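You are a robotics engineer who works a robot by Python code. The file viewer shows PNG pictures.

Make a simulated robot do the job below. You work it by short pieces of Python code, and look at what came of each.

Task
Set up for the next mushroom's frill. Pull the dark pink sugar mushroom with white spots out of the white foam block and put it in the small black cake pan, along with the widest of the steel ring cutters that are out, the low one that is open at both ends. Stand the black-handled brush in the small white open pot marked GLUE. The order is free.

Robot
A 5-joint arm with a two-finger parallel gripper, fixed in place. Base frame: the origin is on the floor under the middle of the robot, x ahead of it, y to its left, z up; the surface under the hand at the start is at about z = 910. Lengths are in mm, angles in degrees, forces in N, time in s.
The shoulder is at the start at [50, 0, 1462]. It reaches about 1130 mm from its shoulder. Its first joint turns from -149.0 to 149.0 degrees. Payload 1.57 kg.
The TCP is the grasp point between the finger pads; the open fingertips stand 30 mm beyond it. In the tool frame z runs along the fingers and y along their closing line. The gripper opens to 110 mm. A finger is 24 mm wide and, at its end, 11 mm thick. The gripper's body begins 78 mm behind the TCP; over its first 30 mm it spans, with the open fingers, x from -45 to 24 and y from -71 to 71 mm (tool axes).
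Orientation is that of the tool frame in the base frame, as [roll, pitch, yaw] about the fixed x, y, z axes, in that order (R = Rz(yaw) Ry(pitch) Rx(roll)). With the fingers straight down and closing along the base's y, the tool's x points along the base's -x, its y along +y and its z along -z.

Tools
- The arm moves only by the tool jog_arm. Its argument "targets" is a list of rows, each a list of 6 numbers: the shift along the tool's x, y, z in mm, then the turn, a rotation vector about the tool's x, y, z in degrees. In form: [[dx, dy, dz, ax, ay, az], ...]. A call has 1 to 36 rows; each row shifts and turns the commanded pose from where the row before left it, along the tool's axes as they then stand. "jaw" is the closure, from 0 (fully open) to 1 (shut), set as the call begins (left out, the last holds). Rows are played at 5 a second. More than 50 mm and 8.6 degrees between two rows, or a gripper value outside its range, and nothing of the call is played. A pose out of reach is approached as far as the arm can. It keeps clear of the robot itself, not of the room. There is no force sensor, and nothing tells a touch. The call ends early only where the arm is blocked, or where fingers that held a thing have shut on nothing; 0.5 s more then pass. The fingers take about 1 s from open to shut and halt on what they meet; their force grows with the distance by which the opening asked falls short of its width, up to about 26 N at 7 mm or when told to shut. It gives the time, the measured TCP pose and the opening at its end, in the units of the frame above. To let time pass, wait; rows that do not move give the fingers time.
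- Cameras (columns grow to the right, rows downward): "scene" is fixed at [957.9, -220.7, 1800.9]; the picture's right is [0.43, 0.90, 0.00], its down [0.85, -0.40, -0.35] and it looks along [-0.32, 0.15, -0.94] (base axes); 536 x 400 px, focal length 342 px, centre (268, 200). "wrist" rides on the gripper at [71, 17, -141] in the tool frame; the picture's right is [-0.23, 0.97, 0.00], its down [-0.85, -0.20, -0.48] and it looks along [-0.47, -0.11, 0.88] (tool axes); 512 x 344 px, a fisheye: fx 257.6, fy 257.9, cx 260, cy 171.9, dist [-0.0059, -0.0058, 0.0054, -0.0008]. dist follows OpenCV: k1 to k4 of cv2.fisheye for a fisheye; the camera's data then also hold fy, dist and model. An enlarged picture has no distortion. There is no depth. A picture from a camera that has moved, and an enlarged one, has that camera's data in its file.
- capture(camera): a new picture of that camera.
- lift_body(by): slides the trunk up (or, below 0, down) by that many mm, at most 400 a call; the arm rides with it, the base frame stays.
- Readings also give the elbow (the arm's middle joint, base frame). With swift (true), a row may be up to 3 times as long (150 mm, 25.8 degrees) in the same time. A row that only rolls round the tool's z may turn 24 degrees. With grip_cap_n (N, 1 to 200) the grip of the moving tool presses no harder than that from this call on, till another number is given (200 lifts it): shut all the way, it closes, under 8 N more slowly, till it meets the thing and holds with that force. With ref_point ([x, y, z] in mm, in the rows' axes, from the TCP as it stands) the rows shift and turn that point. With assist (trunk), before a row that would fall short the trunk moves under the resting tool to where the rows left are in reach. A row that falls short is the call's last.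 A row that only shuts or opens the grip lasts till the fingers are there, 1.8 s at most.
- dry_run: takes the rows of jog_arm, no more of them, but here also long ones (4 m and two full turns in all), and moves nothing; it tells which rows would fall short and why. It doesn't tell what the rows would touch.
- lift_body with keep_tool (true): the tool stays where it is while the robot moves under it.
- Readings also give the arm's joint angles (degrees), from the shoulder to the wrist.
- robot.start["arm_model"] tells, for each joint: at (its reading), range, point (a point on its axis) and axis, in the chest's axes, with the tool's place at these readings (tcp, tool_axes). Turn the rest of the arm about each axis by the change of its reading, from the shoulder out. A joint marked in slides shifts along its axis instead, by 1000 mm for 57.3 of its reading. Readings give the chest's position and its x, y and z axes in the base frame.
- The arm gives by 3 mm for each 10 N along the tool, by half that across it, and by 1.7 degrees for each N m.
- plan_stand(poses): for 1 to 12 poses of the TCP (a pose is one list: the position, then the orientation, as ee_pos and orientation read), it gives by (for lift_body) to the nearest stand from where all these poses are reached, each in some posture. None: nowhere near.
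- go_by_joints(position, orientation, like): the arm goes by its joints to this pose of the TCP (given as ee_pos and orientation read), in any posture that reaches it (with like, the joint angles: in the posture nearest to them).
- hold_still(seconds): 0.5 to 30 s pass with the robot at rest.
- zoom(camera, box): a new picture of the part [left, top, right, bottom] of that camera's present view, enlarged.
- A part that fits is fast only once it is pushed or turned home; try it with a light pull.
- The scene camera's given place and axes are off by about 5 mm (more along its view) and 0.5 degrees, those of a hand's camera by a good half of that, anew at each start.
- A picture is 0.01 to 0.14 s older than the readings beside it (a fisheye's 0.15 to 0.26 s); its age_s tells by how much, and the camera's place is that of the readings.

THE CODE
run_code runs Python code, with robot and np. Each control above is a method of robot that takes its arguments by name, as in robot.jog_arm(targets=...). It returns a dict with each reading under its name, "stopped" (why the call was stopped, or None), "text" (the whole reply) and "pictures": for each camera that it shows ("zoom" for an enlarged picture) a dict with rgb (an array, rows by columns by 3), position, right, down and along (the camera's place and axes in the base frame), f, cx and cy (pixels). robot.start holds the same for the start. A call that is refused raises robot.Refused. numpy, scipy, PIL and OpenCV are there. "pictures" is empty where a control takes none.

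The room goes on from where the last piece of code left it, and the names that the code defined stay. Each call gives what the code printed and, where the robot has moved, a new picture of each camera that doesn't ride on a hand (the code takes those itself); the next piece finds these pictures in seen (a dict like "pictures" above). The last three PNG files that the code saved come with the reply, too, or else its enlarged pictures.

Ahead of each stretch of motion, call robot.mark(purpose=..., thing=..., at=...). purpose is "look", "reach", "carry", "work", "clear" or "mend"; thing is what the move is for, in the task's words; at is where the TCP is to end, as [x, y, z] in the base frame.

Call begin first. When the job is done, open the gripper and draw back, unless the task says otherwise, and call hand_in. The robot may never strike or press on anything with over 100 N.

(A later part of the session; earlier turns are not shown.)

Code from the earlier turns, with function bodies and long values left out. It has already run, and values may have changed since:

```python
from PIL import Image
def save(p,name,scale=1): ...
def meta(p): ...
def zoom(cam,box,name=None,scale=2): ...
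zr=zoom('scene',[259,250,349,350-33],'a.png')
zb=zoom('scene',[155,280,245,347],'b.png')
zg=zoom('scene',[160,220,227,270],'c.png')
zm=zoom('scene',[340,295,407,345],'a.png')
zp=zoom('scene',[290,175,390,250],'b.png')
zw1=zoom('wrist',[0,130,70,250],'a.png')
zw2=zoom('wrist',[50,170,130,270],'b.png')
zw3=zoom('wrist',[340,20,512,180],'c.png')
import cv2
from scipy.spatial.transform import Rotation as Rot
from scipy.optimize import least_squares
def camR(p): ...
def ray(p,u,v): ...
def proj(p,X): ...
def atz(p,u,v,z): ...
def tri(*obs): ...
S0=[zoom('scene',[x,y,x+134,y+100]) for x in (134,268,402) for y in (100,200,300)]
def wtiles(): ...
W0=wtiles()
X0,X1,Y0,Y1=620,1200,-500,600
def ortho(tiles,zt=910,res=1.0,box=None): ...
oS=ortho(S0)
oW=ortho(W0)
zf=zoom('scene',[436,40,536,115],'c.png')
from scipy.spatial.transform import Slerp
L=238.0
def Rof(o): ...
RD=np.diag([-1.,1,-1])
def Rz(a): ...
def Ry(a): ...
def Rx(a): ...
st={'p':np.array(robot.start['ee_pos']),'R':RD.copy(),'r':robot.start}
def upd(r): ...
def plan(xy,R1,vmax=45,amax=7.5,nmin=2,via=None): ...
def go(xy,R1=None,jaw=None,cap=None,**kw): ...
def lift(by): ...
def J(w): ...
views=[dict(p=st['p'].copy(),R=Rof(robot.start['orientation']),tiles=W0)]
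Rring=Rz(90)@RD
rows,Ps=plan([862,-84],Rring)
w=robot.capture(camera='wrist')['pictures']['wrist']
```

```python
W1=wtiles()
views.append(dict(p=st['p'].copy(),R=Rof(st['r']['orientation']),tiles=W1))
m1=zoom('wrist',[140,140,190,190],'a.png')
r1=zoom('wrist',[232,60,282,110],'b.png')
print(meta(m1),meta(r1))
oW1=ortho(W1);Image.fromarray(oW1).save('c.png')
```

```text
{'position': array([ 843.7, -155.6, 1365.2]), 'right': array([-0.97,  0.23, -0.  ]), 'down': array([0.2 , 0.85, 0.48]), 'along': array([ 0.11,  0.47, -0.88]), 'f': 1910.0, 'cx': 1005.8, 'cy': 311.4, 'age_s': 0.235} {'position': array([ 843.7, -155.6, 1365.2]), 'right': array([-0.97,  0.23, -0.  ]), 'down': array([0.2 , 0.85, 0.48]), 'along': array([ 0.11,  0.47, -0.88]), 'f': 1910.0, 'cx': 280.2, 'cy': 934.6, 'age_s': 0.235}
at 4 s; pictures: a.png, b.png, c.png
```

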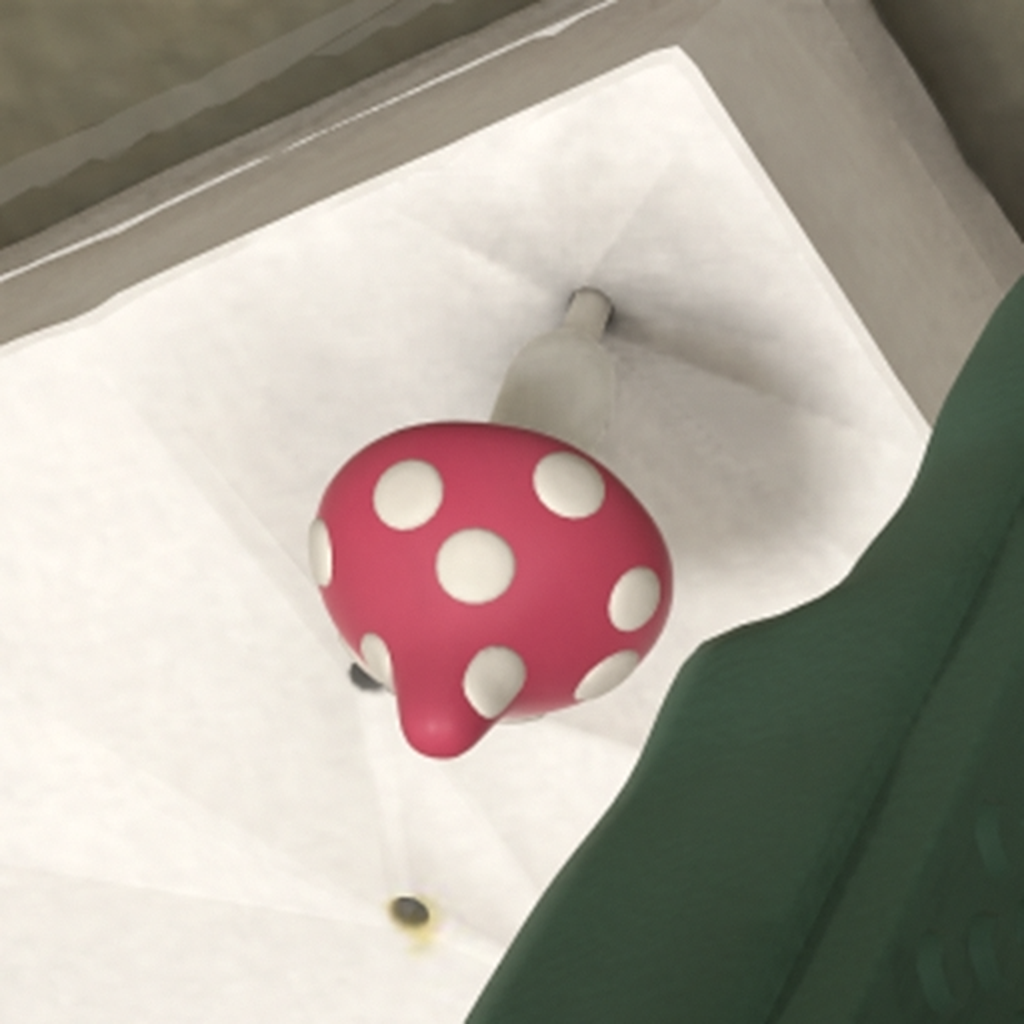

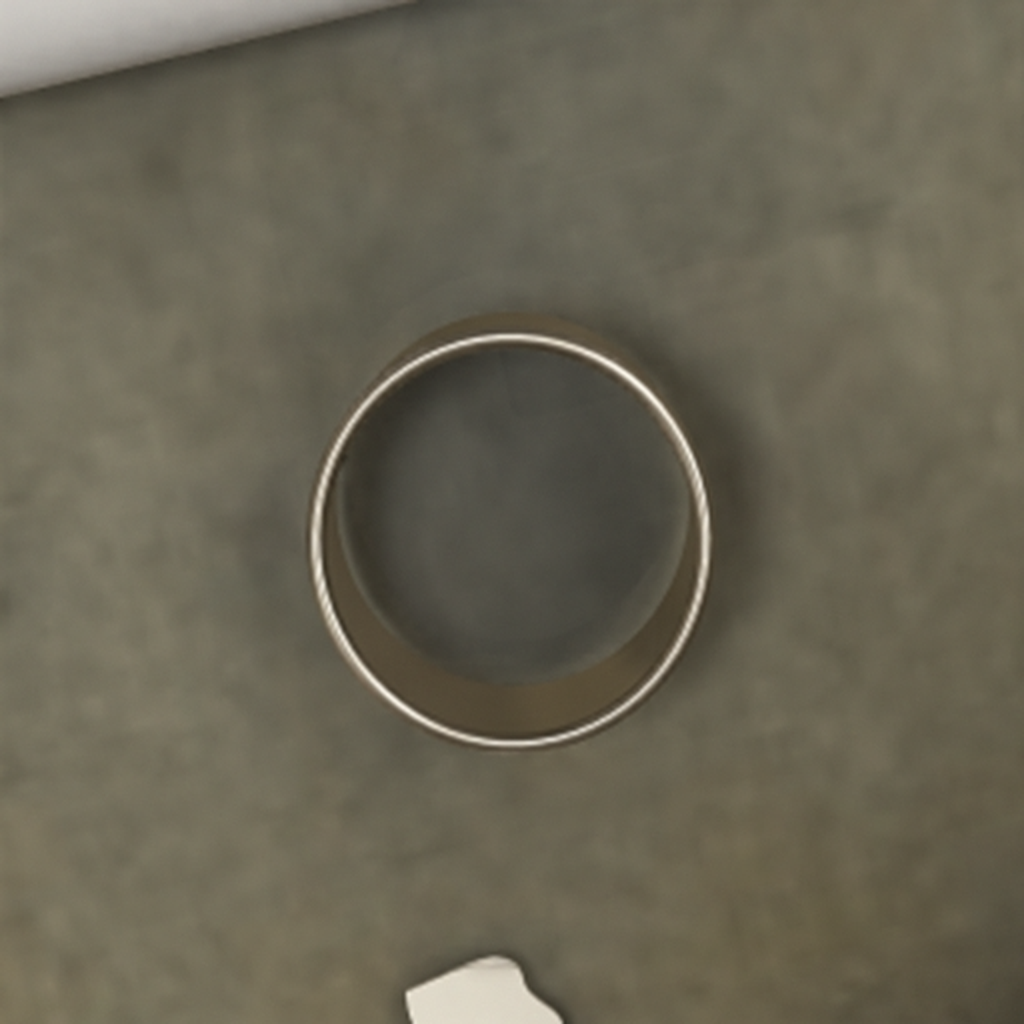

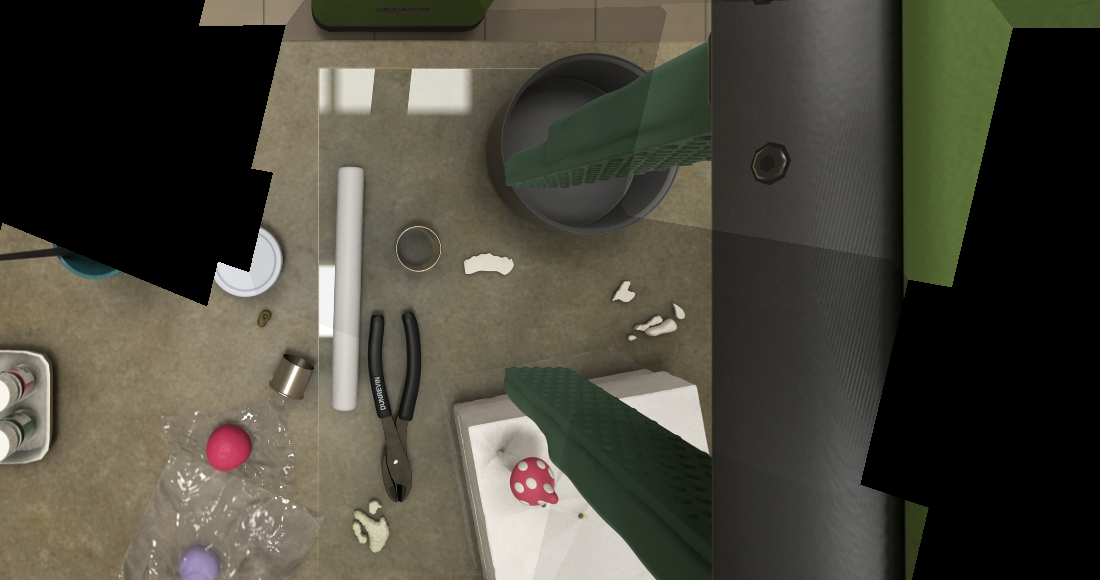

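```python
def hp(im):
    g=cv2.cvtColor(im,cv2.COLOR_RGB2GRAY).astype(np.float32)
    g=np.log(g+10)
    return cv2.GaussianBlur(g,(0,0),1.0)-cv2.GaussianBlur(g,(0,0),5)
def tablemask(im):
    f=im.astype(float)+1;f=cv2.medianBlur(im,3).astype(float)+1
    rg=f[...,0]/f[...,1];bg=f[...,2]/f[...,1]
    return (rg>0.98)&(rg<1.2)&(bg>0.68)&(bg<0.9)&(f[...,1]>60)&(f[...,1]<200)
def match(oA,oB,h=16,s=24,step=20):
    A,B=hp(cv2.medianBlur(oA,3)),hp(cv2.medianBlur(oB,3));mA,mB=tablemask(oA),tablemask(oB);out=[]
    for i in range(50+h,A.shape[0]-h-s,step):
        for j in range(h+s,A.shape[1]-h-s,step):
            if mA[i-h-4:i+h+4,j-h-4:j+h+4].mean()<0.99: continue
            c=cv2.matchTemplate(B[i-h-s:i+h+s,j-h-s:j+h+s],A[i-h:i+h,j-h:j+h],cv2.TM_CCOEFF_NORMED)
            _,mx,_,(u,v)=cv2.minMaxLoc(c)
            if mx<0.6 or min(u,v)==0 or max(u,v)==2*s: continue
            du=0.5*(c[v,u-1]-c[v,u+1])/(c[v,u-1]-2*mx+c[v,u+1]);dv=0.5*(c[v-1,u]-c[v+1,u])/(c[v-1,u]-2*mx+c[v+1,u])
            i2,j2=i+v-s,j+u-s
            if mB[i2-h:i2+h,j2-h:j2+h].mean()<0.99: continue
            out.append([X0+i,Y0+j,X0+i2+dv,Y0+j2+du,mx])
    return np.array(out)
for v,o in zip(views,(oW,oW1)):
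    v['m']=match(oS,o); print(len(v['m']),np.median(v['m'][:,2:4]-v['m'][:,:2],0))
f1=zoom('wrist',[180,125,240,185],'a.png');f2=zoom('wrist',[280,100,340,160],'b.png')
```

```text
127 [ -6.99 -15.4 ]
141 [-3.11 -6.99]
at 4 s; pictures: a.png, b.png
```

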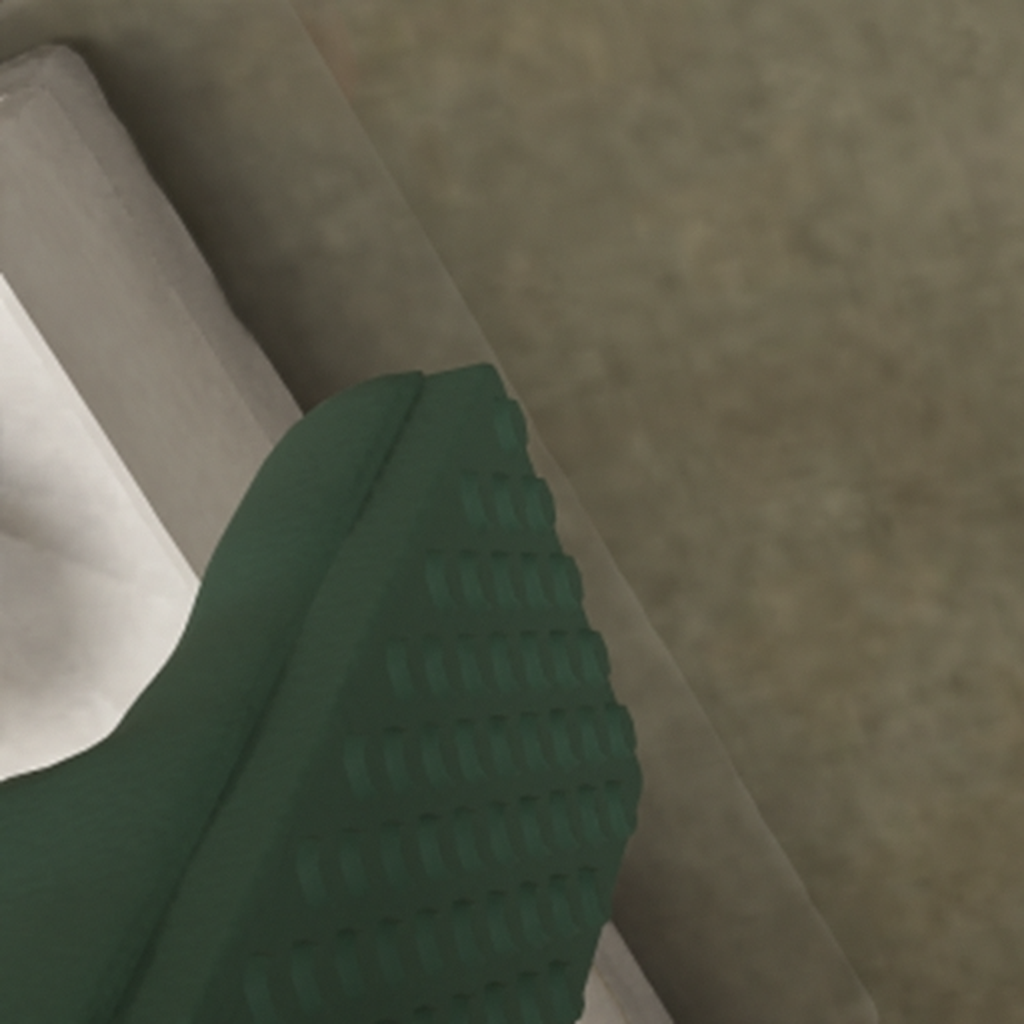

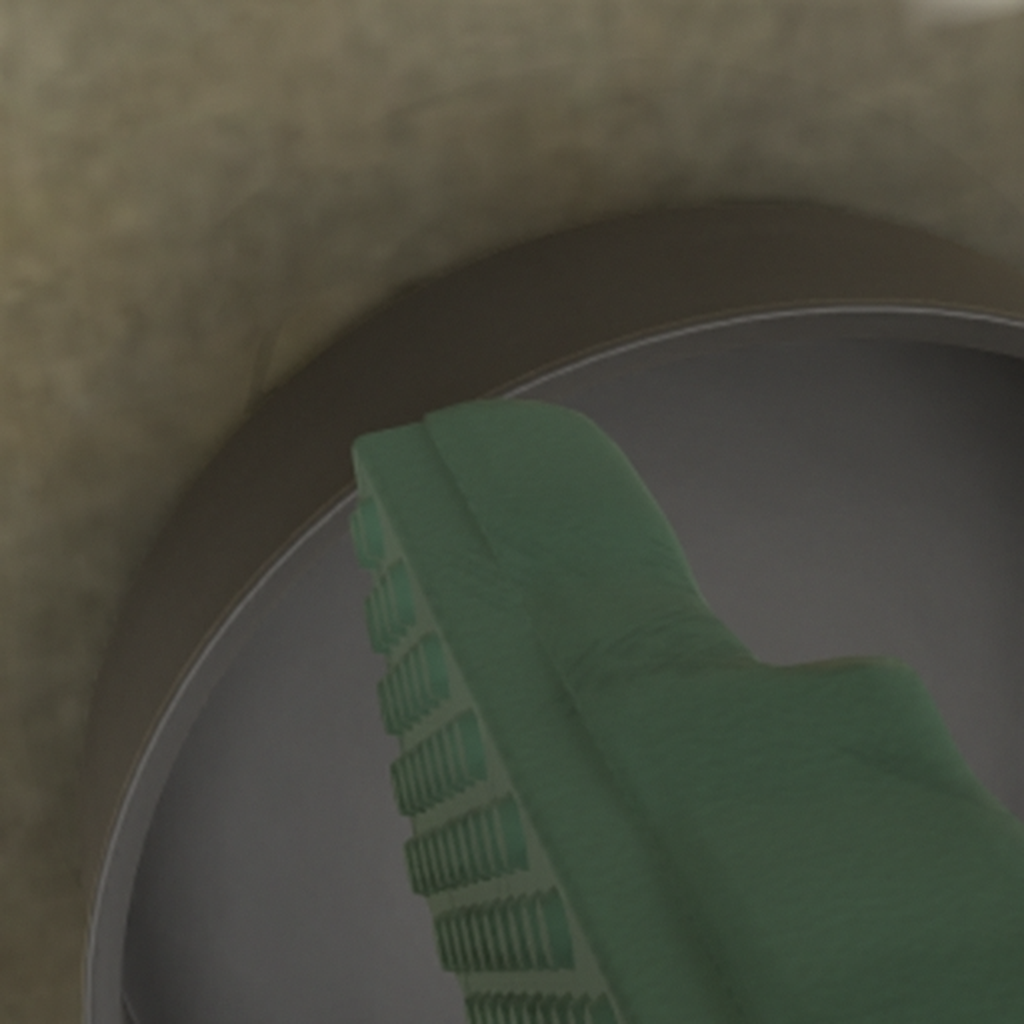

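```python
Sc=S0[0]
fing=[(1,f1,492/2,363/2,[12,-33.6,30]),(1,f2,352/2,440/2,[12,33.6,30]),(1,f1,641/2,785/2,[-12,-33.6,30])]
sfing=[(0,zf,652/2,466/2,[12,55.6,30]),(0,zf,726/2,548/2,[-12,55.6,30])]
def rv(a): return Rot.from_rotvec(a,degrees=True).as_matrix()
def corr(x,k):
    if k is None: return rv(x[3:6]),x[0:3]
    v=views[k];e=x[13+6*k:19+6*k] if len(x)>=19+6*k else np.zeros(6)
    Re=rv(e[3:]);c=v['tiles'][0]['position']-v['p']
    return Re@rv(v['R']@x[9:12]),v['R']@x[6:9]+e[:3]+(Re@c-c)
def resid(x):
    out=[x[0:3]/5,x[3:6]/0.5,x[6:9]/3,x[9:12]/0.3,[(x[12]-910)/5]]
    Rs,ts=corr(x,None)
    for k,v in enumerate(views):
        e=x[13+6*k:19+6*k];out+=[e[:3]/0.5,e[3:]/0.12]
        m=v['m']
        if len(m)==0: continue
        Rk,tk=corr(x,k);P=[]
        for (c,Rr,t,xy) in ((Sc['position'],Rs,ts,m[:,:2]),(v['tiles'][0]['position'],Rk,tk,m[:,2:4])):
            d=(np.c_[xy,np.full(len(xy),910)]-c)@Rr.T;o=c+t
            P.append(o+d*((x[12]-o[2])/d[:,2:3]))
        e=((P[0]-P[1])[:,:2]/0.6).ravel()
        out.append(np.sign(e)*np.sqrt(4*np.log1p(e*e/4)))
    for lst,isS in ((fing,False),(sfing,True)):
        for k,p,u,v_,T in lst:
            o,d=ray(p,u,v_);Rr,t=corr(x,None if isS else k);X=views[k]['p']+views[k]['R']@np.array(T)
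            out.append(np.cross(X-o-t,Rr@d)/0.8)
    return np.concatenate([np.ravel(o) for o in out])
def solve():
    global cal
    s=least_squares(resid,np.r_[np.zeros(12),910,np.zeros(6*len(views))]) if 'cal' not in globals() else least_squares(resid,np.r_[cal,np.zeros(13+6*len(views)-len(cal))])
    cal=s.x;sd=np.sqrt(np.diag(np.linalg.inv(s.jac.T@s.jac)))
    print('cal',cal[:13],'\nsd',sd[:13],'rms',np.sqrt(np.mean(s.fun**2)),'\nviews',cal[13:].reshape(-1,6),'\nfing',s.fun[-15:])
solve()
def C(p,k=None):
    Rr,t=corr(cal,k);q=dict(p);q['position']=p['position']+t
    for a in ('right','down','along'): q[a]=Rr@p[a]
    return q
def report():
    print('brush end',tri((C(zb),171/2,572/2),(C(zw1,0),82/2,935/2)))
    print('glue rim',tri((C(zg),511/2,367/2),(C(zw1,0),197/2,304/2)))
    print('ring top',tri((C(zr),535/2,238/2),(C(zw2,0),575/2,309/2),(C(r1,1),510/2,541/2)))
    print('teal rim',tri((C(zb),513/2,364/2),(C(zw1,0),387/2,745/2)))
    print('m hole',tri((C(zm),390/2,467/2),(C(m1,1),591/2,305/2)))
    print('m tip',tri((C(zm),628/2,410/2),(C(m1,1),441/2,722/2)))
    print('yellow hole',tri((C(zm),1016/2,615/2),(C(m1,1),409/2,911/2)))
    print('foam corner',tri((C(zm),159/2,408/2),(C(m1,1),678/2,46/2)))
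    for a,b in (((506,407),(475,566)),((471,470),(408,494)),((439,360),(569,485)),((521,307),(634,599)),((585,379),(495,680)),((547,546),(320,552))):
        print('spot',tri((C(zm),a[0]/2,a[1]/2),(C(m1,1),b[0]/2,b[1]/2)))
report()
```

```text
cal [  0.46  -2.72   2.75  -0.25   0.42   0.29   1.23   0.62   2.33  -0.28
  -0.18  -0.1  908.83] 
sd [1.35 0.83 1.14 0.04 0.08 0.08 0.63 0.67 0.82 0.09 0.08 0.11 1.01] rms 0.6196445692780946 
views [[-0.17 -0.2   0.01 -0.02 -0.01 -0.03]
 [-0.21  0.14 -0.07  0.03  0.06  0.05]] 
fing [ 0.17 -0.19 -0.02  0.22  0.04 -0.01 -0.41 -0.29 -0.27 -0.05 -0.69 -0.73
  0.32  0.25  0.15]
brush end (array([ 866.02, -407.27, 1064.16]), [0.3, 0.3])
glue rim (array([ 686.67, -315.19,  963.  ]), [0.6, 0.6])
ring top (array([863.37, -86.67, 937.2 ]), [0.2, 0.3, 0.3])
teal rim (array([ 850.42, -352.33, 1002.97]), [0.6, 0.6])
m hole (array([1034.9 ,  -23.68,  974.58]), [0.0, 0.0])
m tip (array([1036.18,   -6.92, 1037.69]), [0.1, 0.1])
yellow hole (array([1089.07,   46.21,  973.87]), [0.1, 0.1])
foam corner (array([1014.29,  -49.21,  973.01]), [0.1, 0.1])
spot (array([1029.76,  -19.31, 1030.38]), [0.1, 0.1])
spot (array([1034.98,  -26.65, 1026.49]), [0.1, 0.1])
spot (array([1021.58,  -22.14, 1021.9 ]), [0.0, 0.0])
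spot (array([1020.38,   -8.62, 1022.04]), [0.0, 0.0])
spot (array([1030.69,   -9.04, 1034.88]), [0.1, 0.1])
spot (array([1047.65,  -21.8 , 1024.15]), [0.1, 0.1])
at 4 s; pictures: none, as the robot has not moved
```

```python
robot.mark(purpose='reach',thing='widest steel ring cutter',at=[862,-85,947])
r=lift(947-st['p'][2])
w=robot.capture(camera='wrist')['pictures']['wrist']; save(w,'w.png',2)
# pan rim from scene + first wrist view
def fitcirc(obs,x0):
    def f(x):
        return [np.linalg.norm(atz(p,u,v,x[2])[:2]-x[:2])-x[3] for p,u,v in obs]
    s=least_squares(f,x0);return s.x,np.abs(s.fun).max()
def fromortho(tile,k,col,row):
    u,v=proj(tile,[X0+row,Y0+col,910])[0];return (C(tile,k),u,v)
obs=[(C(zp),u/2,v/2) for u,v in ((505,85),(197,375),(851,410),(550,701))]+[fromortho(W0[0],0,c,r_) for c,r_ in ((411,168),(503,78),(595,168),(503,258))]+[fromortho(W1[0],1,c,r_) for c,r_ in ((501,143),(591,53),(591,233))]
print('pan rim',fitcirc(obs,[778,58,975,78]))
print([atz(C(zp),u/2,v/2,912) for u,v in ((470,184),(775,470),(225,320),(735,615),(660,255))])
```

```text
{'stopped': None, 'time_s': 7.5, 'ee_pos': [861.0, -83.3, 947.0], 'orientation': [-179.8, 0.0, -89.8], 'grip_width': 65.9, 'joint angles': [5.9, 0.0, 0.0, 16.8, 0.1, -89.8, -96.1], 'chest position': [0.2, -0.3, 1184.4]}
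pan rim (array([769.87,  59.13, 967.9 ,  78.63]), np.float64(0.9151508812170306))
[array([702.85,  92.55, 912.  ]), array([805.28, 124.88, 912.  ]), array([709.41,  16.42, 912.  ]), array([834.18,  96.18, 912.  ]), array([741.52, 127.81, 912.  ])]
at 7 s; pictures: scene, w.png
```

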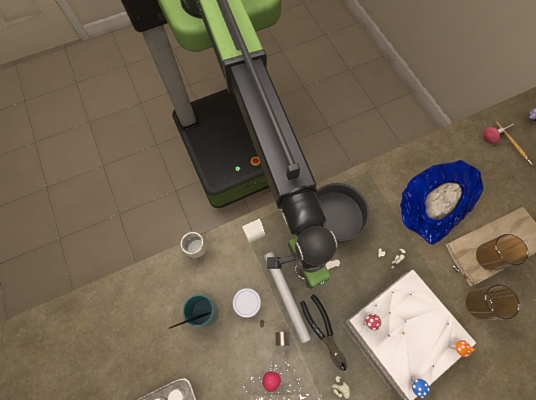

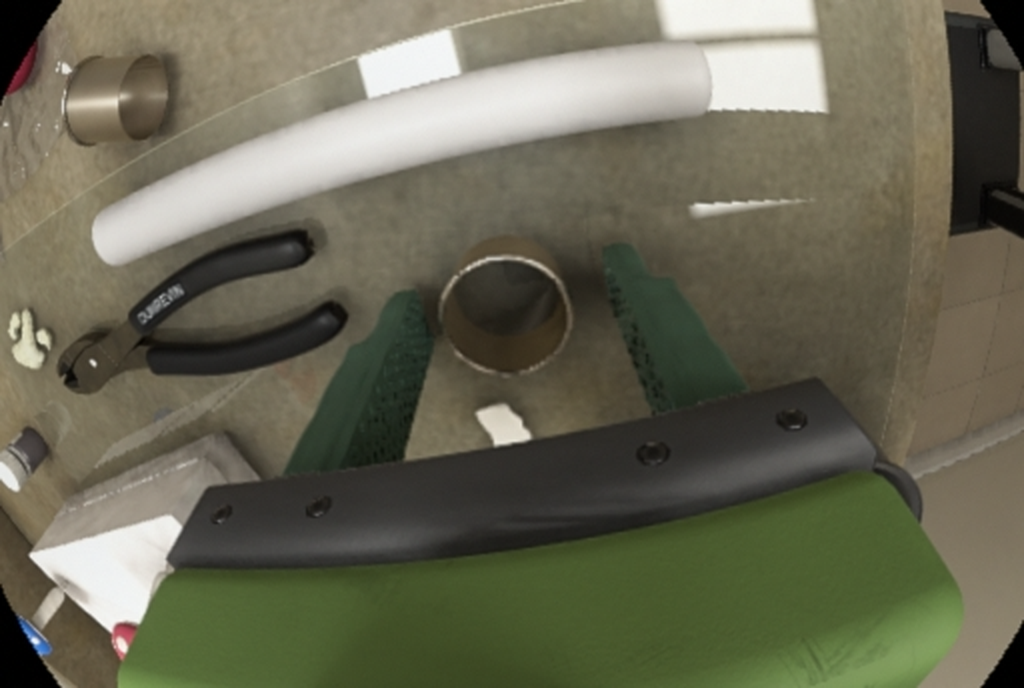

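```python
def grip(w=None,cap=None):
    a={'grip_cap_n':cap} if cap else {}
    return upd(robot.jog_arm(targets=[[0,0,0,0,0,0]],jaw=1 if w is None else J(w),**a))
def addview():
    t=wtiles();v=dict(p=st['p'].copy(),R=Rof(st['r']['orientation']),tiles=t)
    v['m']=match(oS,ortho(t));views.append(v);print('matches',len(v['m']));return len(views)-1
k2=addview()
robot.mark(purpose='reach',thing='widest steel ring cutter',at=[861,-83,947])
r=grip(cap=15)
if 36<r['grip_width']<48:
    robot.mark(purpose='carry',thing='widest steel ring cutter',at=[770,22,950])
    r=lift(82)
w=robot.capture(camera='wrist')['pictures']['wrist']; save(w,'w.png',2)
def toolpt(p,k,u,v,ax,val):
    o,d=ray(C(p,k),u,v);V=views[k];o=V['R'].T@(o-V['p']);d=V['R'].T@d
    return o+d*(val-o[ax])/d[ax]
print([toolpt(f2,1,u/2,v/2,0,11) for u,v in ((590,420),(750,660),(910,665),(1020,820))])
```

```text
matches 17
{'stopped': None, 'time_s': 9.1, 'ee_pos': [860.8, -83.3, 947.2], 'orientation': [-179.8, 0.0, -89.8], 'grip_width': 42.6, 'joint angles': [5.9, 0.0, 0.0, 16.8, 0.0, -89.8, -96.1], 'chest position': [0.2, -0.3, 1184.5]}
{'stopped': None, 'time_s': 10.5, 'ee_pos': [859.6, -83.5, 1029.3], 'orientation': [-179.8, 0.0, -89.8], 'grip_width': 42.6, 'joint angles': [5.9, 0.0, 0.0, 16.9, 0.0, -89.8, -96.1], 'chest position': [0.3, 0.3, 1266.3]}
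[array([11.  , 44.01, 27.96]), array([11.  , 44.03, -1.71]), array([11.  , 49.13, -5.25]), array([ 11.  ,  48.89, -19.52])]
at 10 s; pictures: scene, w.png
```

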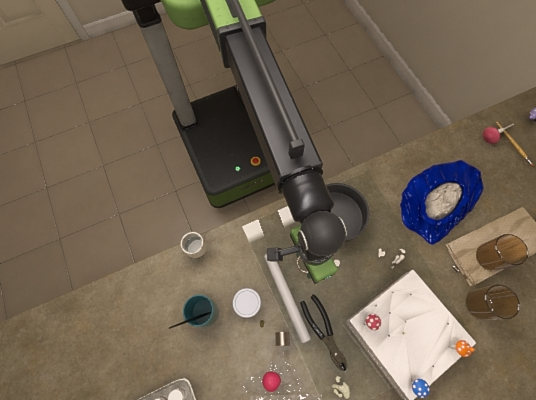

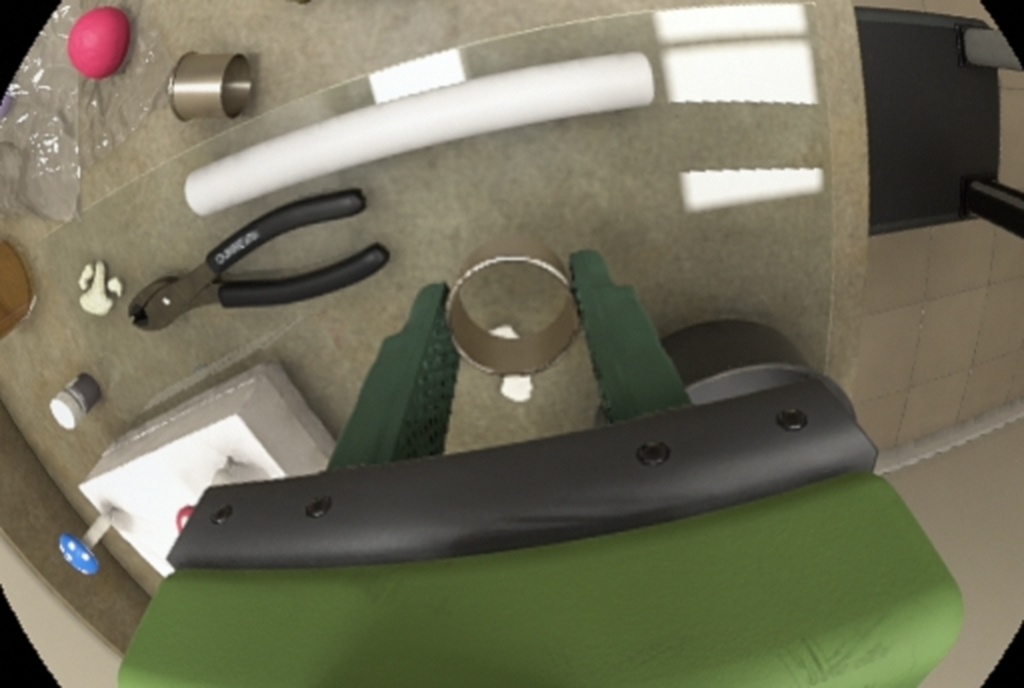

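```python
k3=addview()
m3=zoom('wrist',[85,215,140,270],'a.png')
robot.mark(purpose='carry',thing='widest steel ring cutter',at=[760,23,950])
r=go([760,23],Rz(75)@RD,vmax=35)
k4=addview()
w=robot.capture(camera='wrist')['pictures']['wrist']; save(w,'w.png',2)
solve()
u,v=proj(C(w,k4),[1035,-15,1005])[0]
m4=zoom('wrist',[int(u-35),int(v-35),int(u+35),int(v+35)],'b.png')
```

```text
matches 47
{'stopped': None, 'time_s': 12.3, 'ee_pos': [760.1, 22.5, 1028.7], 'orientation': [180.0, -0.1, -105.0], 'grip_width': 42.6, 'joint angles': [-1.9, 0.0, 0.0, 10.9, -0.1, -90.0, -73.0], 'chest position': [0.5, 0.3, 1265.8]}
matches 45
cal [  0.9   -0.88   0.56  -0.26   0.48   0.34   1.04  -0.32   3.98  -0.33
  -0.22  -0.17 910.59] 
sd [1.28 0.76 1.03 0.04 0.07 0.07 0.54 0.55 0.75 0.06 0.06 0.09 0.88] rms 0.7893728979101868 
views [[ 0.04 -0.56  1.01 -0.1   0.04 -0.06]
 [-0.73  0.75  1.31  0.04  0.04  0.03]
 [-0.38 -0.3   1.58 -0.14 -0.13  0.05]
 [ 0.39 -0.52 -4.52  0.23  0.34  0.09]
 [ 0.17 -0.04  0.49 -0.06 -0.08 -0.08]] 
fing [ 1.17 -0.34  0.24  1.2  -0.23 -0.19  0.52 -0.42 -0.05 -0.66 -0.85 -0.65
 -0.3   0.16  0.28]
at 12 s; pictures: scene, a.png, w.png, b.png
```

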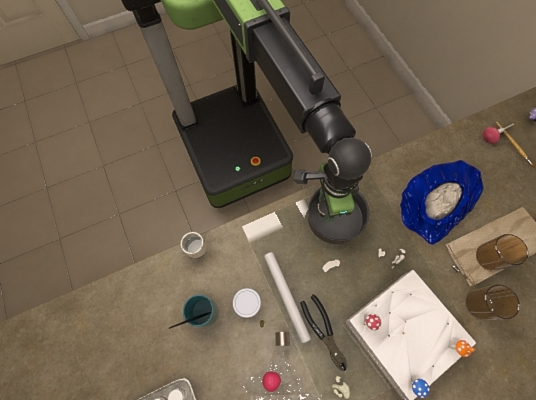

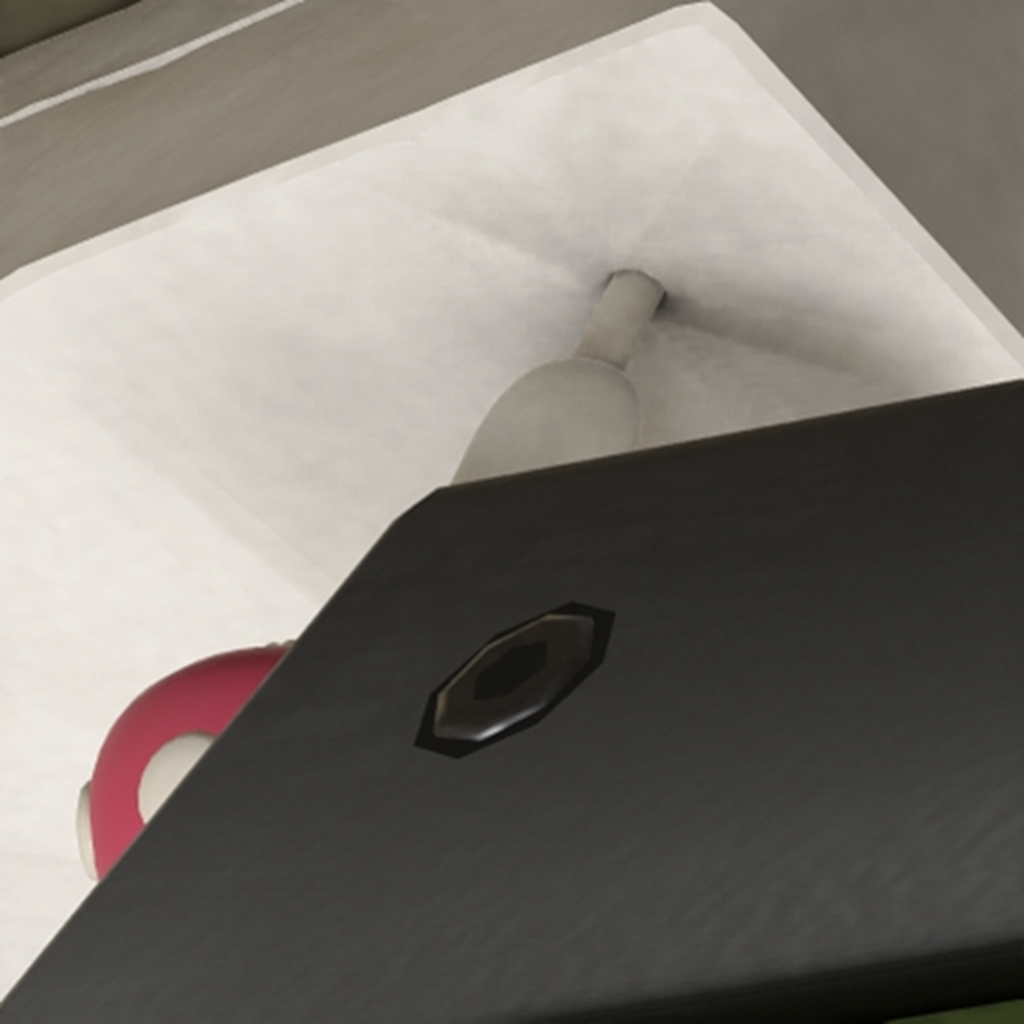

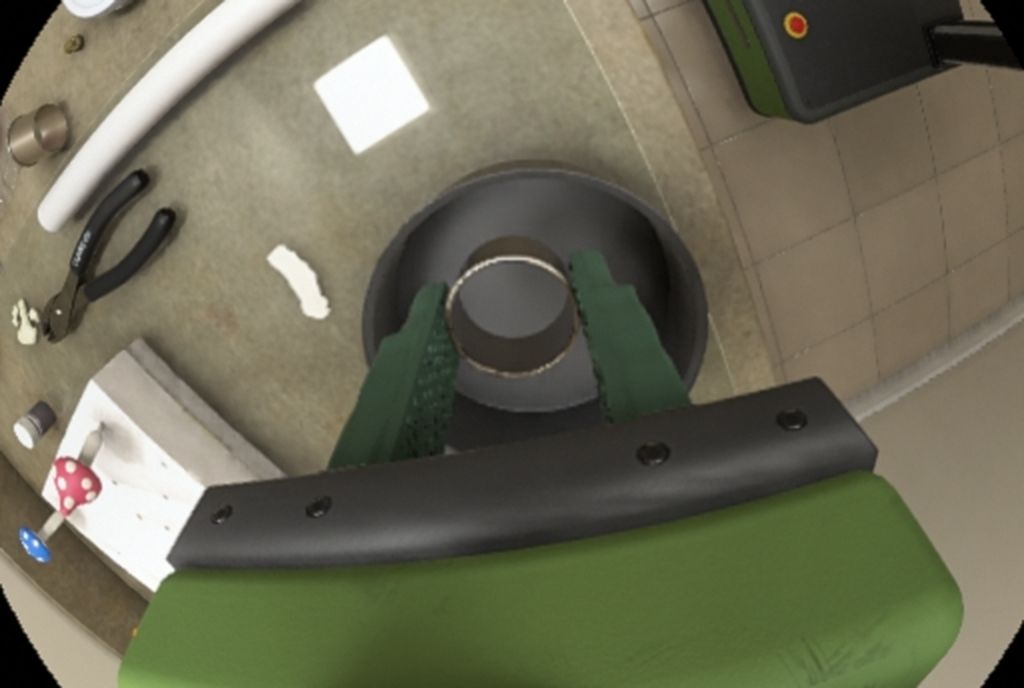

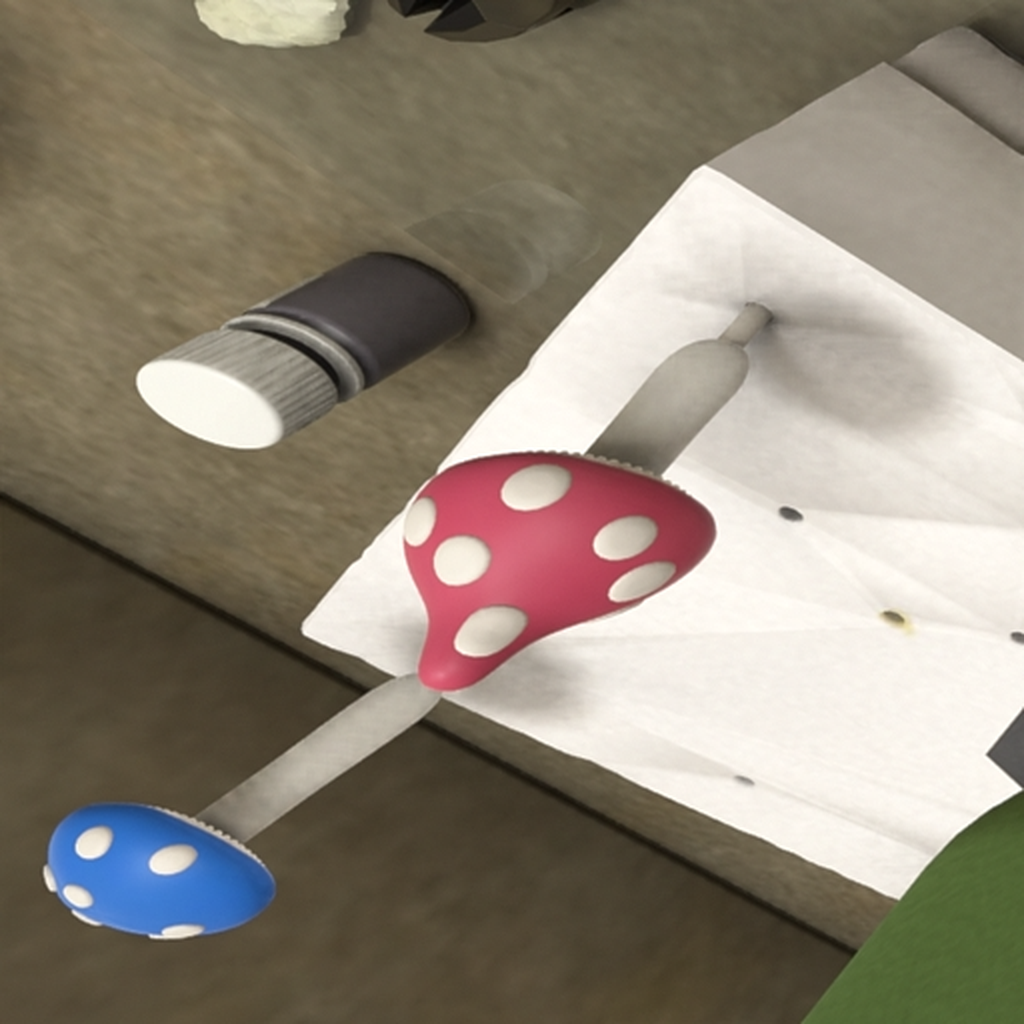

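```python
views[2]['loose']=views[3]['loose']=True
import types
def resid(x):
    out=[x[0:3]/5,x[3:6]/0.5,x[6:9]/3,x[9:12]/0.3,[(x[12]-910)/5]]
    Rs,ts=corr(x,None)
    for k,v in enumerate(views):
        e=x[13+6*k:19+6*k];out+=[e[:3]/np.array([.5,.5,8 if v.get('loose') else .5]),e[3:]/0.12]
        m=v['m']
        if len(m)==0: continue
        Rk,tk=corr(x,k);P=[]
        for (c,Rr,t,xy) in ((Sc['position'],Rs,ts,m[:,:2]),(v['tiles'][0]['position'],Rk,tk,m[:,2:4])):
            d=(np.c_[xy,np.full(len(xy),910)]-c)@Rr.T;o=c+t
            P.append(o+d*((x[12]-o[2])/d[:,2:3]))
        e=((P[0]-P[1])[:,:2]/0.6).ravel()
        out.append(np.sign(e)*np.sqrt(4*np.log1p(e*e/4)))
    for lst,isS in ((fing,False),(sfing,True)):
        for k,p,u,v_,T in lst:
            o,d=ray(p,u,v_);Rr,t=corr(x,None if isS else k);X=views[k]['p']+views[k]['R']@np.array(T)
            out.append(np.cross(X-o-t,Rr@d)/0.8)
    return np.concatenate([np.ravel(o) for o in out])
solve()
print('rim check',[np.linalg.norm(atz(C(w,k4),u/2,v/2,968)[:2]-[770,59]) for u,v in ((362,325),(708,315),(540,169))])
robot.mark(purpose='carry',thing='widest steel ring cutter',at=[760,23,950])
r=lift(949.5-st['p'][2])
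robot.mark(purpose='clear',thing='widest steel ring cutter',at=[760,23,950])
r=grip(54)
w=robot.capture(camera='wrist')['pictures']['wrist']; save(w,'w.png',2)
print('hole',tri((C(zm),390/2,467/2),(C(m1,1),591/2,305/2),(C(m4,4),759/2,312/2)))
print('tip',tri((C(zm),628/2,410/2),(C(m1,1),441/2,722/2),(C(m4,4),450/2,668/2)))
print('stem bottom',tri((C(m1,1),580/2,340/2),(C(m4,4),728/2,347/2)))
print('cap centre',tri((C(zm),538/2,432/2),(C(m1,1),492/2,562/2),(C(m4,4),560/2,525/2)))
print('yellow',tri((C(zm),1016/2,615/2),(C(m1,1),409/2,911/2),(C(m4,4),893/2,617/2)))
```

```text
cal [  1.08  -2.07   1.55  -0.24   0.48   0.32   1.26   0.14   2.82  -0.31
  -0.16  -0.12 909.58] 
sd [1.27 0.78 1.06 0.04 0.07 0.07 0.55 0.56 0.77 0.06 0.06 0.09 0.9 ] rms 0.6482529543975766 
views [[-0.1  -0.28  0.36 -0.05 -0.01 -0.03]
 [-0.49  0.57  0.31  0.08  0.07  0.05]
 [-0.37 -0.34  1.05 -0.04  0.08  0.03]
 [ 0.31 -0.11 -8.42 -0.03 -0.03  0.03]
 [ 0.25 -0.14 -0.72  0.01 -0.02 -0.06]] 
fing [ 0.56 -0.24  0.09  0.6  -0.08 -0.08 -0.06 -0.33 -0.18 -0.28 -0.72 -0.67
  0.07  0.24  0.24]
rim check [np.float64(78.9346044617996), np.float64(78.64318074042315), np.float64(78.27122485395373)]
{'stopped': None, 'time_s': 13.7, 'ee_pos': [760.1, 23.8, 948.5], 'orientation': [180.0, -0.1, -105.0], 'grip_width': 42.6, 'joint angles': [-1.9, 0.0, 0.0, 10.9, -0.1, -90.0, -73.1], 'chest position': [-0.7, -0.0, 1186.9]}
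{'stopped': None, 'time_s': 14.2, 'ee_pos': [761.0, 22.7, 949.0], 'orientation': [180.0, -0.1, -105.0], 'grip_width': 54.4, 'joint angles': [-1.8, 0.0, 0.0, 10.9, -0.1, -89.9, -73.1], 'chest position': [-0.3, -0.0, 1187.1]}
hole (array([1034.56,  -23.04,  974.54]), [0.2, 0.2, 0.2])
tip (array([1035.47,   -6.98, 1039.06]), [0.2, 0.3, 0.1])
stem bottom (array([1033.87,  -21.62,  982.52]), [0.7, 0.7])
cap centre (array([1034.95,  -13.57, 1017.72]), [0.4, 0.2, 0.3])
yellow (array([1088.44,   46.5 ,  974.34]), [0.1, 0.2, 0.1])
at 14 s; pictures: scene, w.png
```

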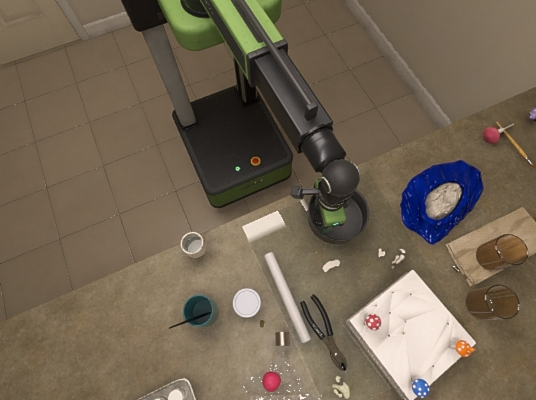

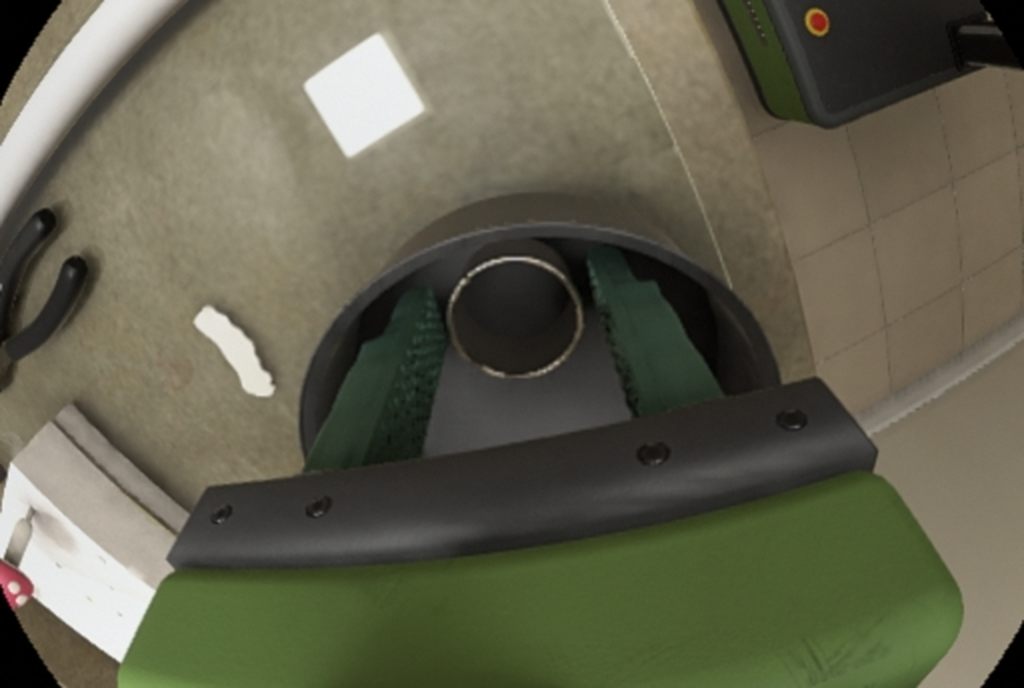

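```python
H=np.array([1034.6,-23.0,974.5]);Tp=np.array([1035.5,-7.0,1039.1]);a=(Tp-H)/np.linalg.norm(Tp-H);print(a,np.degrees(np.arccos(a[2])))
def pinkmask(p):
    f=p['rgb'].astype(float);m=((f[...,0]>1.5*f[...,1])&(f[...,0]>60)).astype(np.uint8)
    n,lab,stt,_=cv2.connectedComponentsWithStats(m);m=(lab==1+np.argmax(stt[1:,4])).astype(np.uint8)
    h=cv2.convexHull(cv2.findNonZero(m));o=np.zeros_like(m);cv2.fillConvexPoly(o,h,1);return o
def circ(c,a,r,n=60):
    e1=np.cross(a,[1,0,0.]);e1/=np.linalg.norm(e1);e2=np.cross(a,e1);t=np.linspace(0,2*np.pi,n)
    return c+r*(np.outer(np.cos(t),e1)+np.outer(np.sin(t),e2))
def inside(m,uv):
    uv=uv.astype(int);return bool(m[np.clip(uv[:,1],0,m.shape[0]-1),np.clip(uv[:,0],0,m.shape[1]-1)].all())
VV=[(C(zm),pinkmask(zm)),(C(m1,1),pinkmask(m1)),(C(m4,4),pinkmask(m4))]
for s_ in range(36,72,2):
    print(s_,[max([0]+[float(r_) for r_ in np.arange(1,22,.25) if inside(m,proj(p,circ(H+s_*a,a,r_)))]) for p,m in VV])
for A,B in (((320,790),(374,771)),((550,735),(605,718)),((748,682),(798,668))):
    print('stick',np.linalg.norm(atz(C(zw3,0),A[0]/2,A[1]/2,918)-atz(C(zw3,0),B[0]/2,B[1]/2,914)))
print(robot.dry_run(targets=[[0,0,-10,0,0,0]])['text'])
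zs=zoom('scene',[435,250,475,285],'a.png')
```

```text
[0.01 0.24 0.97] 13.932095559819054
36 [14.5, 12.5, 6.0]
38 [15.5, 14.25, 10.25]
40 [16.5, 15.75, 14.75]
42 [16.75, 16.75, 16.5]
44 [16.25, 16.75, 16.5]
46 [15.5, 15.75, 16.25]
48 [15.0, 15.0, 15.25]
50 [13.75, 14.0, 14.25]
52 [12.5, 13.0, 13.25]
54 [11.5, 12.0, 12.0]
56 [10.25, 10.75, 10.75]
58 [9.0, 9.5, 9.5]
60 [8.0, 8.0, 8.25]
62 [6.75, 6.75, 7.0]
64 [5.75, 5.25, 5.5]
66 [4.25, 4.0, 4.0]
68 [3.25, 2.75, 2.5]
70 [2.0, 0, 0]
stick 47.10349974394004
stick 44.85691570587185
stick 39.559602432836336
would fall short: row 1 (row 1: the arm can't take that pose from this posture; short by 10.0 mm and 0.0 degrees; no clear posture reaches the last pose from here; with assist the robot looks for a place from which the rows are in reach)
at 14 s; pictures: scene, a.png
```

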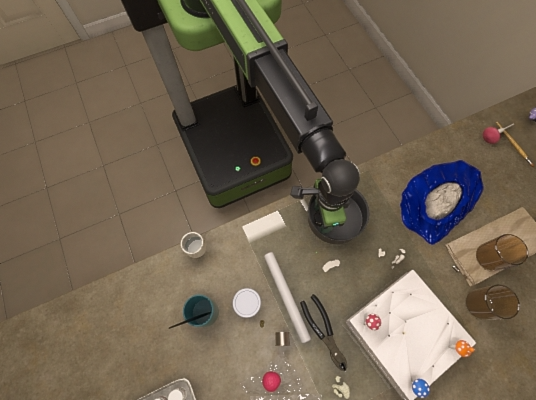

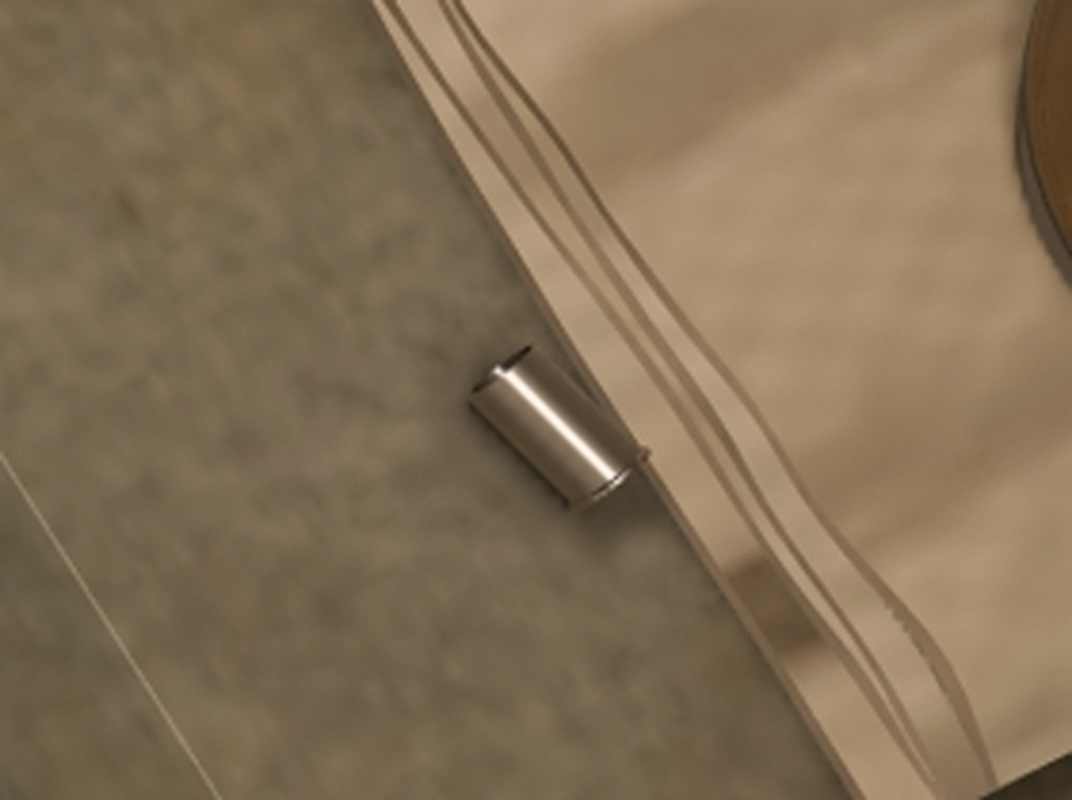

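```python
Cc=H+43*a
Rm=Rx(-14)@Ry(-58)@RD
Pm=Cc-18*Rm[:,2];print(Cc,Pm,Pm-L*Rm[:,2])
rows,Ps=plan(Pm,Rm);print(len(rows),robot.dry_run(targets=rows)['text']);print(Ps+[0,0,66])
robot.mark(purpose='clear',thing='widest steel ring cutter',at=[760,23,1015])
r=lift(66)
robot.mark(purpose='reach',thing='dark pink sugar mushroom with white spots',at=[float(v) for v in Pm])
r=go(Pm,Rm,jaw=J(60))
k5=addview()
w=robot.capture(camera='wrist')['pictures']['wrist']; save(w,'w.png',2)
def zat(X,half,name,k=None,cam='wrist'):
    w=robot.capture(camera=cam)['pictures'][cam]
    u,v=proj(C(w,k),X)[0];h_,w_=w['rgb'].shape[:2]
    u=int(np.clip(u,half,w_-half));v=int(np.clip(v,half,h_-half))
    return zoom(cam,[u-half,v-half,u+half,v+half],name)
def overlay(p,k,curves,name):
    im=cv2.resize(np.asarray(p['rgb'],np.uint8),None,fx=2,fy=2,interpolation=cv2.INTER_CUBIC)
    for c in curves: cv2.polylines(im,[(proj(C(p,k),c)*2).astype(np.int32)],False,(0,255,0),1,cv2.LINE_AA)
    Image.fromarray(im).save(name)
m5=zat(H+30*a,60,None,k5)
overlay(m5,k5,[np.array([H,Tp]),circ(Cc,a,16.8)],'a.png')
```

```text
[1035.18  -12.66 1016.24] [1019.92  -10.36 1025.49] [ 818.08   20.16 1147.86]
16 every row is in reach
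[[ 761.     22.7  1015.  ]
 [ 769.56   25.71 1015.12]
 [ 782.17   29.71 1015.72]
 [ 798.37   34.08 1017.21]
 [ 817.59   38.2  1020.  ]
 [ 839.17   41.44 1024.4 ]
 [ 862.3    43.28 1030.63]
 [ 886.11   43.31 1038.72]
 [ 909.69   41.34 1048.52]
 [ 932.17   37.35 1059.71]
 [ 952.81   31.58 1071.81]
 [ 971.02   24.43 1084.25]
 [ 986.46   16.46 1096.4 ]
 [ 998.98    8.31 1107.65]
 [1008.62    0.69 1117.44]
 [1015.53   -5.74 1125.24]
 [1019.92  -10.36 1130.63]]
{'stopped': None, 'time_s': 15.5, 'ee_pos': [759.8, 22.5, 1016.1], 'orientation': [180.0, -0.1, -105.0], 'grip_width': 54.4, 'joint angles': [-1.8, 0.0, 0.0, 10.9, -0.1, -89.9, -73.1], 'chest position': [0.2, 0.3, 1254.1]}
{'stopped': None, 'time_s': 19.2, 'ee_pos': [1020.9, -9.7, 1129.8], 'orientation': [-154.7, 55.4, -158.4], 'grip_width': 59.4, 'joint angles': [-1.5, 0.0, 0.0, 14.3, -16.1, -32.2, 2.4], 'chest position': [0.9, 0.5, 1252.1]}
matches 14
at 19 s; pictures: scene, w.png, a.png
```

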